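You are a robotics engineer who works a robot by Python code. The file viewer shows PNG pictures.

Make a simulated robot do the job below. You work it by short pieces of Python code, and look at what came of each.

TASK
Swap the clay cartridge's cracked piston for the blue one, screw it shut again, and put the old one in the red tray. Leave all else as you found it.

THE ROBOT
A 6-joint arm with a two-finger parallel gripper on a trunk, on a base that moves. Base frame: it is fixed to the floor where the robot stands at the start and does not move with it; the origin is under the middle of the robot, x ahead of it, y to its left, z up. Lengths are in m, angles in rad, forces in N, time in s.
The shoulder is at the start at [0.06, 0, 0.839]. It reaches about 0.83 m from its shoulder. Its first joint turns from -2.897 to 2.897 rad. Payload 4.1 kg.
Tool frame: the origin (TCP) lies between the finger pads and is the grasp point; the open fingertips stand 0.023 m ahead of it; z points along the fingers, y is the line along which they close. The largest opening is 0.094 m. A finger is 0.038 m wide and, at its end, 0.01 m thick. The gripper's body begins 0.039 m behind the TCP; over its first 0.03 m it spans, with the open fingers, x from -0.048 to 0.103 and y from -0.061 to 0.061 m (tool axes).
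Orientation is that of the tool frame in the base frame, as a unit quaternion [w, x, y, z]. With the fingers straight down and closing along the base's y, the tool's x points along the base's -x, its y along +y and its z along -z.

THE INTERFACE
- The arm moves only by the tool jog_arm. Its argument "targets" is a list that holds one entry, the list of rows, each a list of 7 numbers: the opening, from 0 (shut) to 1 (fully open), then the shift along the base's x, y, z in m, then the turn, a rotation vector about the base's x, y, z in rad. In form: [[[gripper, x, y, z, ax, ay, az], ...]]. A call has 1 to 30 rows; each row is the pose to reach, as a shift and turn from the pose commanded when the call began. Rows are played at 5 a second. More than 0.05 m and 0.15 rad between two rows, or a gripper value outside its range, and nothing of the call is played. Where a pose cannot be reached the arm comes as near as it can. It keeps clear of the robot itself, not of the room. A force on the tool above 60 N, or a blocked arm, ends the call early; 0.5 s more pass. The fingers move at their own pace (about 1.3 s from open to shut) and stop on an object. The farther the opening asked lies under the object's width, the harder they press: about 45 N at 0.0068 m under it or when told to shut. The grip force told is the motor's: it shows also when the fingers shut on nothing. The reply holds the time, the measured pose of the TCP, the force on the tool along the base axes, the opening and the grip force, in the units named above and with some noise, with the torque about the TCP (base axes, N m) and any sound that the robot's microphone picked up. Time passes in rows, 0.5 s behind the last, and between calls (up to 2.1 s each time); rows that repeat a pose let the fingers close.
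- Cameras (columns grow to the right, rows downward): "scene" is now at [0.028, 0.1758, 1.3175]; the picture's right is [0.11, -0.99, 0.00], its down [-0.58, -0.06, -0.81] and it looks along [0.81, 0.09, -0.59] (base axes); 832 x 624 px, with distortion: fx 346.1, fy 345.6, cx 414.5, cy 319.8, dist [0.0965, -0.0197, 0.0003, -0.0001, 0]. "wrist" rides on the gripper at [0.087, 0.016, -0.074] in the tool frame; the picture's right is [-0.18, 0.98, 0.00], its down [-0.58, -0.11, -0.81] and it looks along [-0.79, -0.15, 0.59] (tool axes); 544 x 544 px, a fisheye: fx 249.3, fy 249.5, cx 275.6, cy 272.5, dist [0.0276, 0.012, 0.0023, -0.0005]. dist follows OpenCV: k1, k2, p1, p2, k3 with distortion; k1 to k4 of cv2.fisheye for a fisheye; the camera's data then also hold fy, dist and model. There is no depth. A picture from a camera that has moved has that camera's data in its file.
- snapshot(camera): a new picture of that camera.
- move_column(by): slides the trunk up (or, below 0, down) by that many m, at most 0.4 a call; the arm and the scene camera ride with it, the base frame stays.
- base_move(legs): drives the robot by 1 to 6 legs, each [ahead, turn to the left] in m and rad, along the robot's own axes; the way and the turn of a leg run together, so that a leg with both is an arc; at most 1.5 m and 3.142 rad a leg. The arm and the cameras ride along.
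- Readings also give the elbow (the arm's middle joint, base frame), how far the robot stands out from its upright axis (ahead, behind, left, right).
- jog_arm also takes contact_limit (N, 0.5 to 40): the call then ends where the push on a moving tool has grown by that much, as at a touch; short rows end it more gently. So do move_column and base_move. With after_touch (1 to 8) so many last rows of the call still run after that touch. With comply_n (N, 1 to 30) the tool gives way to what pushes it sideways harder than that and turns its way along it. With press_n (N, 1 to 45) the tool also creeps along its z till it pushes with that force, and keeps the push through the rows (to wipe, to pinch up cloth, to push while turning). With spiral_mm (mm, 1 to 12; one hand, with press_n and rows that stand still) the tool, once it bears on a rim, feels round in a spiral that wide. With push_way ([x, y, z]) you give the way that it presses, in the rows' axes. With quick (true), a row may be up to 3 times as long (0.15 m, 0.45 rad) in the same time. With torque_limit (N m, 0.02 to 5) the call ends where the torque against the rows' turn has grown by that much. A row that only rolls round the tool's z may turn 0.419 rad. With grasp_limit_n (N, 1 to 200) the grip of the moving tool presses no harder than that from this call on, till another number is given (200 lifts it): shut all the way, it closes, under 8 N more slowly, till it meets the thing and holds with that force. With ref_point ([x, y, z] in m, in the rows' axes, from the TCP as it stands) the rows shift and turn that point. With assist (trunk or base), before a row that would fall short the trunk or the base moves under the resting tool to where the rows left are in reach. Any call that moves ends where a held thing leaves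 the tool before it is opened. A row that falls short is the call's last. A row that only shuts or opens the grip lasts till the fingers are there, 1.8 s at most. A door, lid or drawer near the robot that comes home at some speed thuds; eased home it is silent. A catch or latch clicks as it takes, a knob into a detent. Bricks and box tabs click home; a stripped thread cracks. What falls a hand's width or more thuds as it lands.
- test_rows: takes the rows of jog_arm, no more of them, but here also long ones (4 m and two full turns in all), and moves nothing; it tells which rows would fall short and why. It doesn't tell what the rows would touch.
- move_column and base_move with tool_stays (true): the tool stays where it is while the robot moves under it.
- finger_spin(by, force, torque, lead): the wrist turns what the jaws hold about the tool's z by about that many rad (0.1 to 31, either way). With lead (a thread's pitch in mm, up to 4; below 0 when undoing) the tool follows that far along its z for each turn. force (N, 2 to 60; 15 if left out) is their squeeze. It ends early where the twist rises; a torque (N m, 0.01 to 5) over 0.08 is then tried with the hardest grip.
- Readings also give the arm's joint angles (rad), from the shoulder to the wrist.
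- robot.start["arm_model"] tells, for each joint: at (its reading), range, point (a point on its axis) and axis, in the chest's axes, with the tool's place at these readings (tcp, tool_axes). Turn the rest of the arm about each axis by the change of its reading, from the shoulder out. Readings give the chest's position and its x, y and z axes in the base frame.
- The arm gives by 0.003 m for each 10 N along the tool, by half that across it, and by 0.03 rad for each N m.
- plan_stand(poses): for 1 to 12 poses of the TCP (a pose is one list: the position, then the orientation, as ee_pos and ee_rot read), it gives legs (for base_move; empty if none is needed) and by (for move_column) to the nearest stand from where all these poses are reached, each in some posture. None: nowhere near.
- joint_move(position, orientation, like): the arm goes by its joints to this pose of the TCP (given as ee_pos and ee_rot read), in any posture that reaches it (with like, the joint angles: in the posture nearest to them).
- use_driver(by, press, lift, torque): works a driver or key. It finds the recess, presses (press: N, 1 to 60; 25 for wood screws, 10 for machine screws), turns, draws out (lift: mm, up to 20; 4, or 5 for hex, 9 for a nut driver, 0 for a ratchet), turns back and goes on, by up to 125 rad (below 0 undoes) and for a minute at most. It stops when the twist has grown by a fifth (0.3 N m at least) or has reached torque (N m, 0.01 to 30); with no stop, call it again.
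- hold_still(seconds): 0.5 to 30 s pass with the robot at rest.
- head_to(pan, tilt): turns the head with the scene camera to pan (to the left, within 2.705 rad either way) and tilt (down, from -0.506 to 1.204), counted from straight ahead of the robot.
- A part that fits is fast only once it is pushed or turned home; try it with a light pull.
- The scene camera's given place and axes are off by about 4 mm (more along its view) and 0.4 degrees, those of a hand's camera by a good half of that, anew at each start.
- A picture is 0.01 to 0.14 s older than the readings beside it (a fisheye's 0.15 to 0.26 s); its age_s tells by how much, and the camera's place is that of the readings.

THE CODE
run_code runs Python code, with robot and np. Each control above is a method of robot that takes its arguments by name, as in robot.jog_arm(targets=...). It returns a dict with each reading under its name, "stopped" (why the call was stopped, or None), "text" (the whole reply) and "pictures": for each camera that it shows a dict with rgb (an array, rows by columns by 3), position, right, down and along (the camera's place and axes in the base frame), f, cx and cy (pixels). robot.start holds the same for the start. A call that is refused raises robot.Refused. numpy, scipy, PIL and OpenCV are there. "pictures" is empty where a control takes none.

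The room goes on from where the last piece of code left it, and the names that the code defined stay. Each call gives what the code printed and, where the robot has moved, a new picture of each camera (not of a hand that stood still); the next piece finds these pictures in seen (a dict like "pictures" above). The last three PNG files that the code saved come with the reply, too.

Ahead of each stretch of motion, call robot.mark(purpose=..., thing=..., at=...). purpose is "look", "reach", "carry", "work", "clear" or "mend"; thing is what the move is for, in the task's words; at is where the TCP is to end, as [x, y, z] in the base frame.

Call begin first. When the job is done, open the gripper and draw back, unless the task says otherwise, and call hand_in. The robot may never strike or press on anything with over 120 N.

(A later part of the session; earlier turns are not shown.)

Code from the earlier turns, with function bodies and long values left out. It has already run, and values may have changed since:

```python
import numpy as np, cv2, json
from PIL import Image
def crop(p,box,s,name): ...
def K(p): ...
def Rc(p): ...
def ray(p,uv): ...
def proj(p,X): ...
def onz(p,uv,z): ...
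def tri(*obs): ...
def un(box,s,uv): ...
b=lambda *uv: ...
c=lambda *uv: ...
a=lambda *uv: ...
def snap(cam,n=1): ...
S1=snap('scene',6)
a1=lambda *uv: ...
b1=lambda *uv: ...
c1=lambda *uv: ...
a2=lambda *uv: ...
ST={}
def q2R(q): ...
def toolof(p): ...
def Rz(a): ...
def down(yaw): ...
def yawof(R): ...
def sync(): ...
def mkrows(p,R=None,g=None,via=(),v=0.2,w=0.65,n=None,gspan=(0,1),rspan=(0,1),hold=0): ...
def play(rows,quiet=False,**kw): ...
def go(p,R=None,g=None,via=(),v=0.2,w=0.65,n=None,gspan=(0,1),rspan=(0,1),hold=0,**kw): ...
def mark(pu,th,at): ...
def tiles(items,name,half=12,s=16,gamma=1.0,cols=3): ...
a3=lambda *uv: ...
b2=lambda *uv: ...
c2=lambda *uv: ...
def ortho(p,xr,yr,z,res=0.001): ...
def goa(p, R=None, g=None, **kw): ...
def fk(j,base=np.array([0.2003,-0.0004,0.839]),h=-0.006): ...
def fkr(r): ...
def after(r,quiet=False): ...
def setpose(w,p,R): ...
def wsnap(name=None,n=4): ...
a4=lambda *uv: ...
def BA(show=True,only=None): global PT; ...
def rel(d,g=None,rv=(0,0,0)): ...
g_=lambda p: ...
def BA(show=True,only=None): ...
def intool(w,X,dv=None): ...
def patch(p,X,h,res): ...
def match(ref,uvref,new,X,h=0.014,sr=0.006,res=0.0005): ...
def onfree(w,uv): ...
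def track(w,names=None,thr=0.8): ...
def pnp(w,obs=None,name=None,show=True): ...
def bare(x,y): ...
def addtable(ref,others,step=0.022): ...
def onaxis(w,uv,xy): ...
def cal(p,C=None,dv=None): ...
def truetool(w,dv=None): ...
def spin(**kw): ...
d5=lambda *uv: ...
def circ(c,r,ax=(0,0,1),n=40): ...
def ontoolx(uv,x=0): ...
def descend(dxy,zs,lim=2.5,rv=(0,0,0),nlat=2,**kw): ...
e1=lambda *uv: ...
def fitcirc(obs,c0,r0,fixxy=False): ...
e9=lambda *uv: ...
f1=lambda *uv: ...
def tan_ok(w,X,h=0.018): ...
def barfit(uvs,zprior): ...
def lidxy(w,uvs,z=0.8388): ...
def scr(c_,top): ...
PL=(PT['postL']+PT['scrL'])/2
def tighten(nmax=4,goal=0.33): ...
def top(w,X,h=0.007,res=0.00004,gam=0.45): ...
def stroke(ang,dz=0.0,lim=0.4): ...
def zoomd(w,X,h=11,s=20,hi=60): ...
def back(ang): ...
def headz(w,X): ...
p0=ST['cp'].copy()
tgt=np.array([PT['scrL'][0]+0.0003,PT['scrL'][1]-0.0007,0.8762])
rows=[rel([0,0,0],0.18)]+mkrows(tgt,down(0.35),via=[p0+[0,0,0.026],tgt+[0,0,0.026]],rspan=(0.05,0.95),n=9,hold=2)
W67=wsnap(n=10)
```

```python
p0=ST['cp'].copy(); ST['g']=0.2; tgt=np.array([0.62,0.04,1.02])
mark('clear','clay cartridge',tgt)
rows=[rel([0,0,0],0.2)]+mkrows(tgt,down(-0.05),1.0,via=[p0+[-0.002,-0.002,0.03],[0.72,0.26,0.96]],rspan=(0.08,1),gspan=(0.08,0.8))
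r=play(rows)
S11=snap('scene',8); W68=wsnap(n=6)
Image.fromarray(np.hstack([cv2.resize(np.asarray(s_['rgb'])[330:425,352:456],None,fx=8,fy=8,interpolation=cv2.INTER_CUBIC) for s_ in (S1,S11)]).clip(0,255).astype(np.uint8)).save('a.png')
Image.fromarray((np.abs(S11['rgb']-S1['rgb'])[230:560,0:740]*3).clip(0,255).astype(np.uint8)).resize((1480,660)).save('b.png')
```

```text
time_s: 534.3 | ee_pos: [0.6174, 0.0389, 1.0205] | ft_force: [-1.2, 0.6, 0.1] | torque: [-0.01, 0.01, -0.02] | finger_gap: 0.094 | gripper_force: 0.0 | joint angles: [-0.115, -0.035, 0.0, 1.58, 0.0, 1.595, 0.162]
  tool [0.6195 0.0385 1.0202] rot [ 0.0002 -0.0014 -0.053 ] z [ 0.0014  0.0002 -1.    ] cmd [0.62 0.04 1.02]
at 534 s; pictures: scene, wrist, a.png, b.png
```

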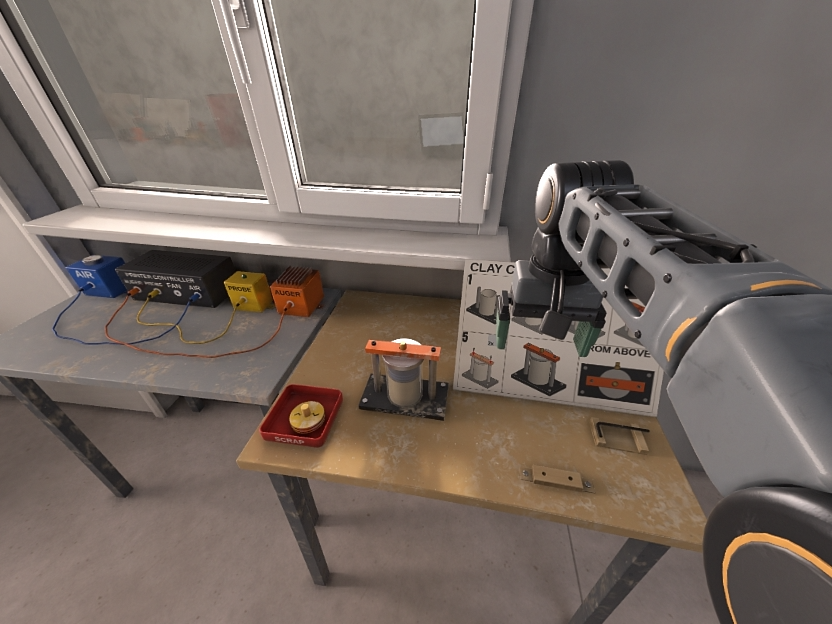

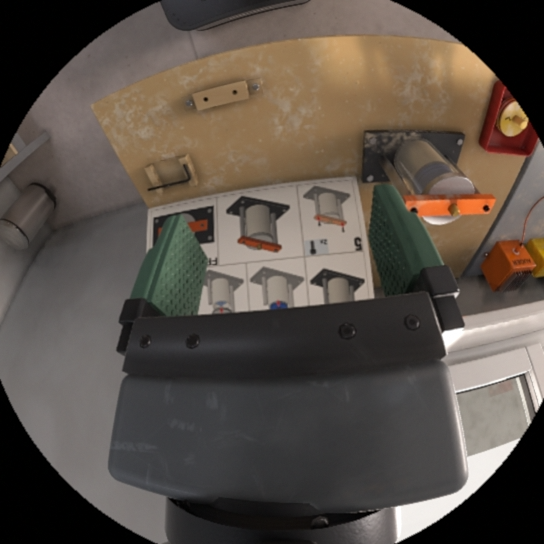

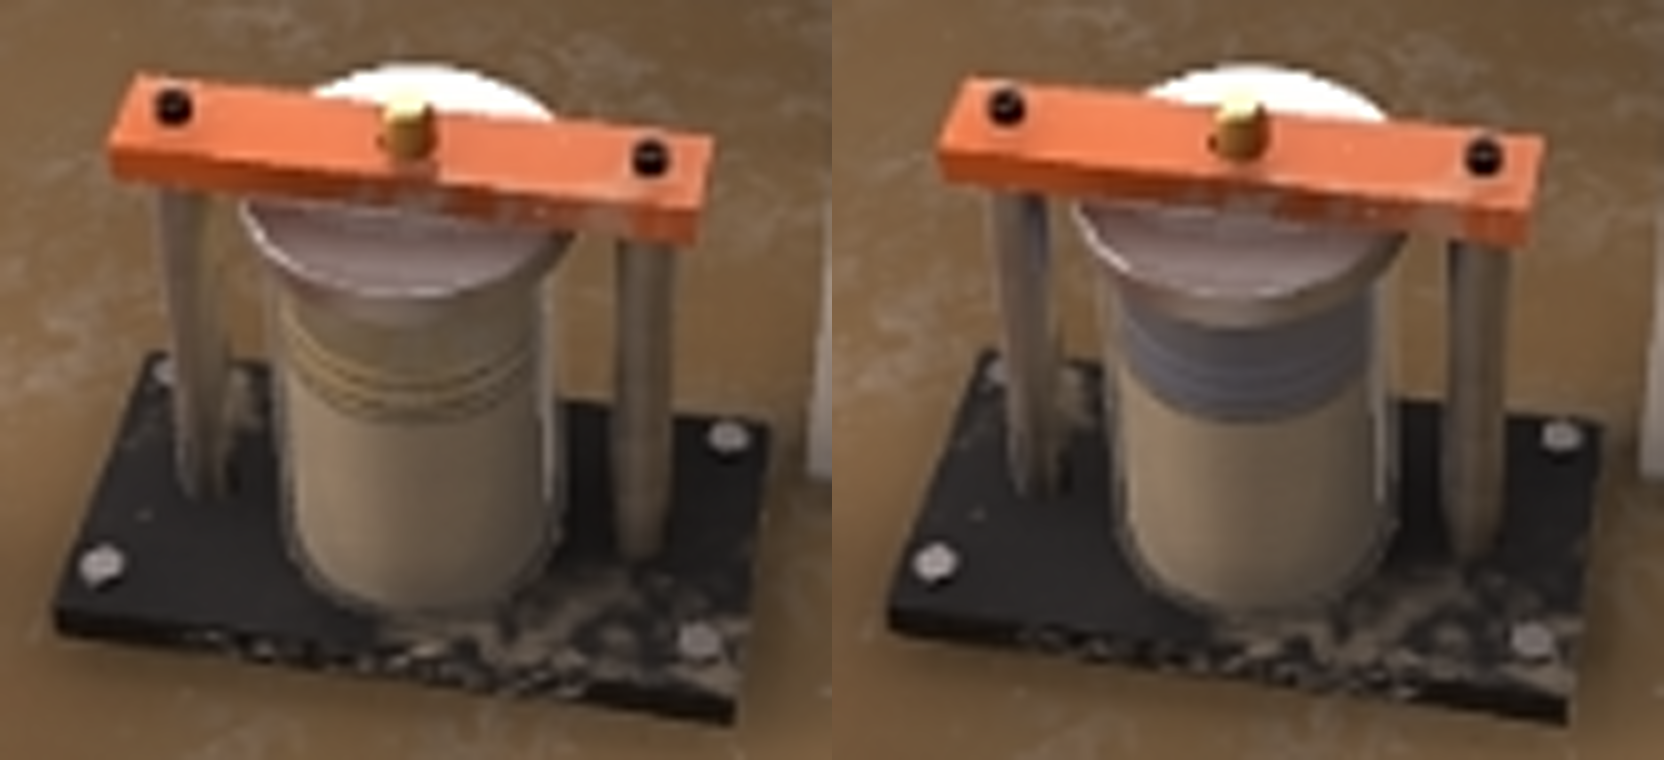

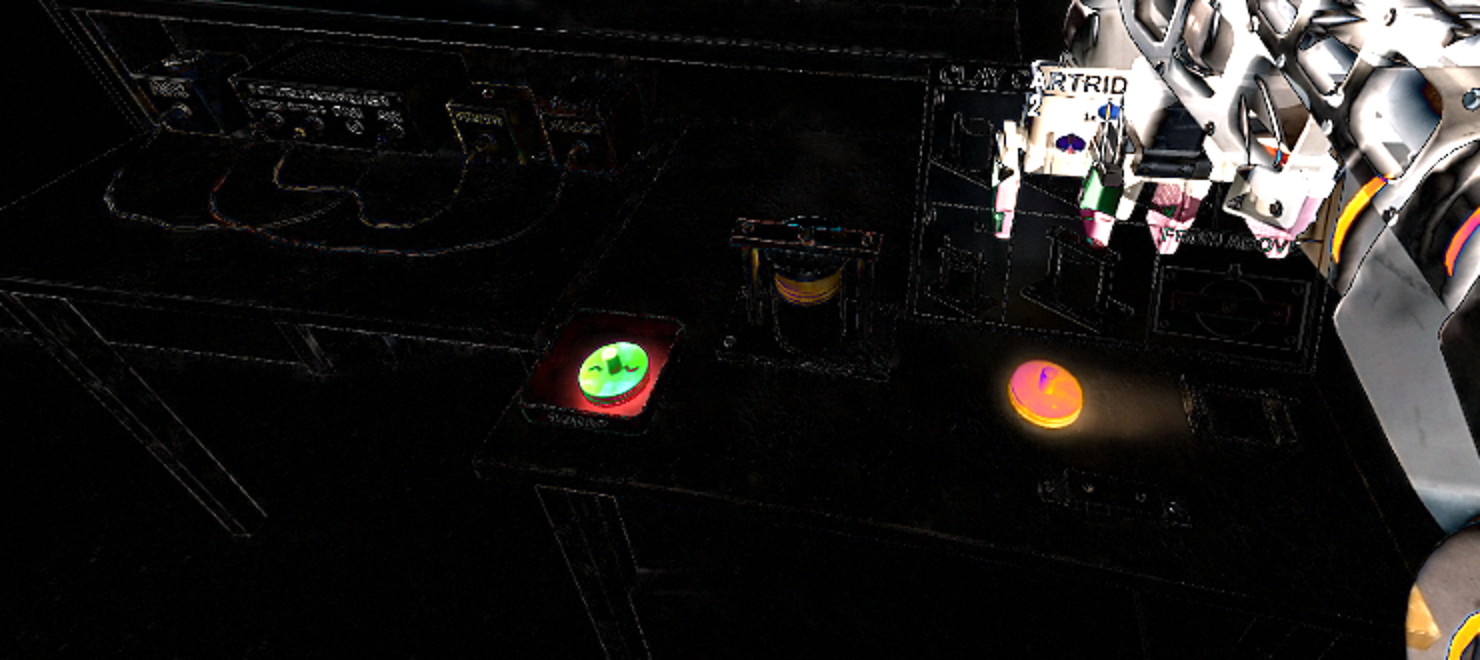

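Request:
hand_in()

```text
Handed in.
```

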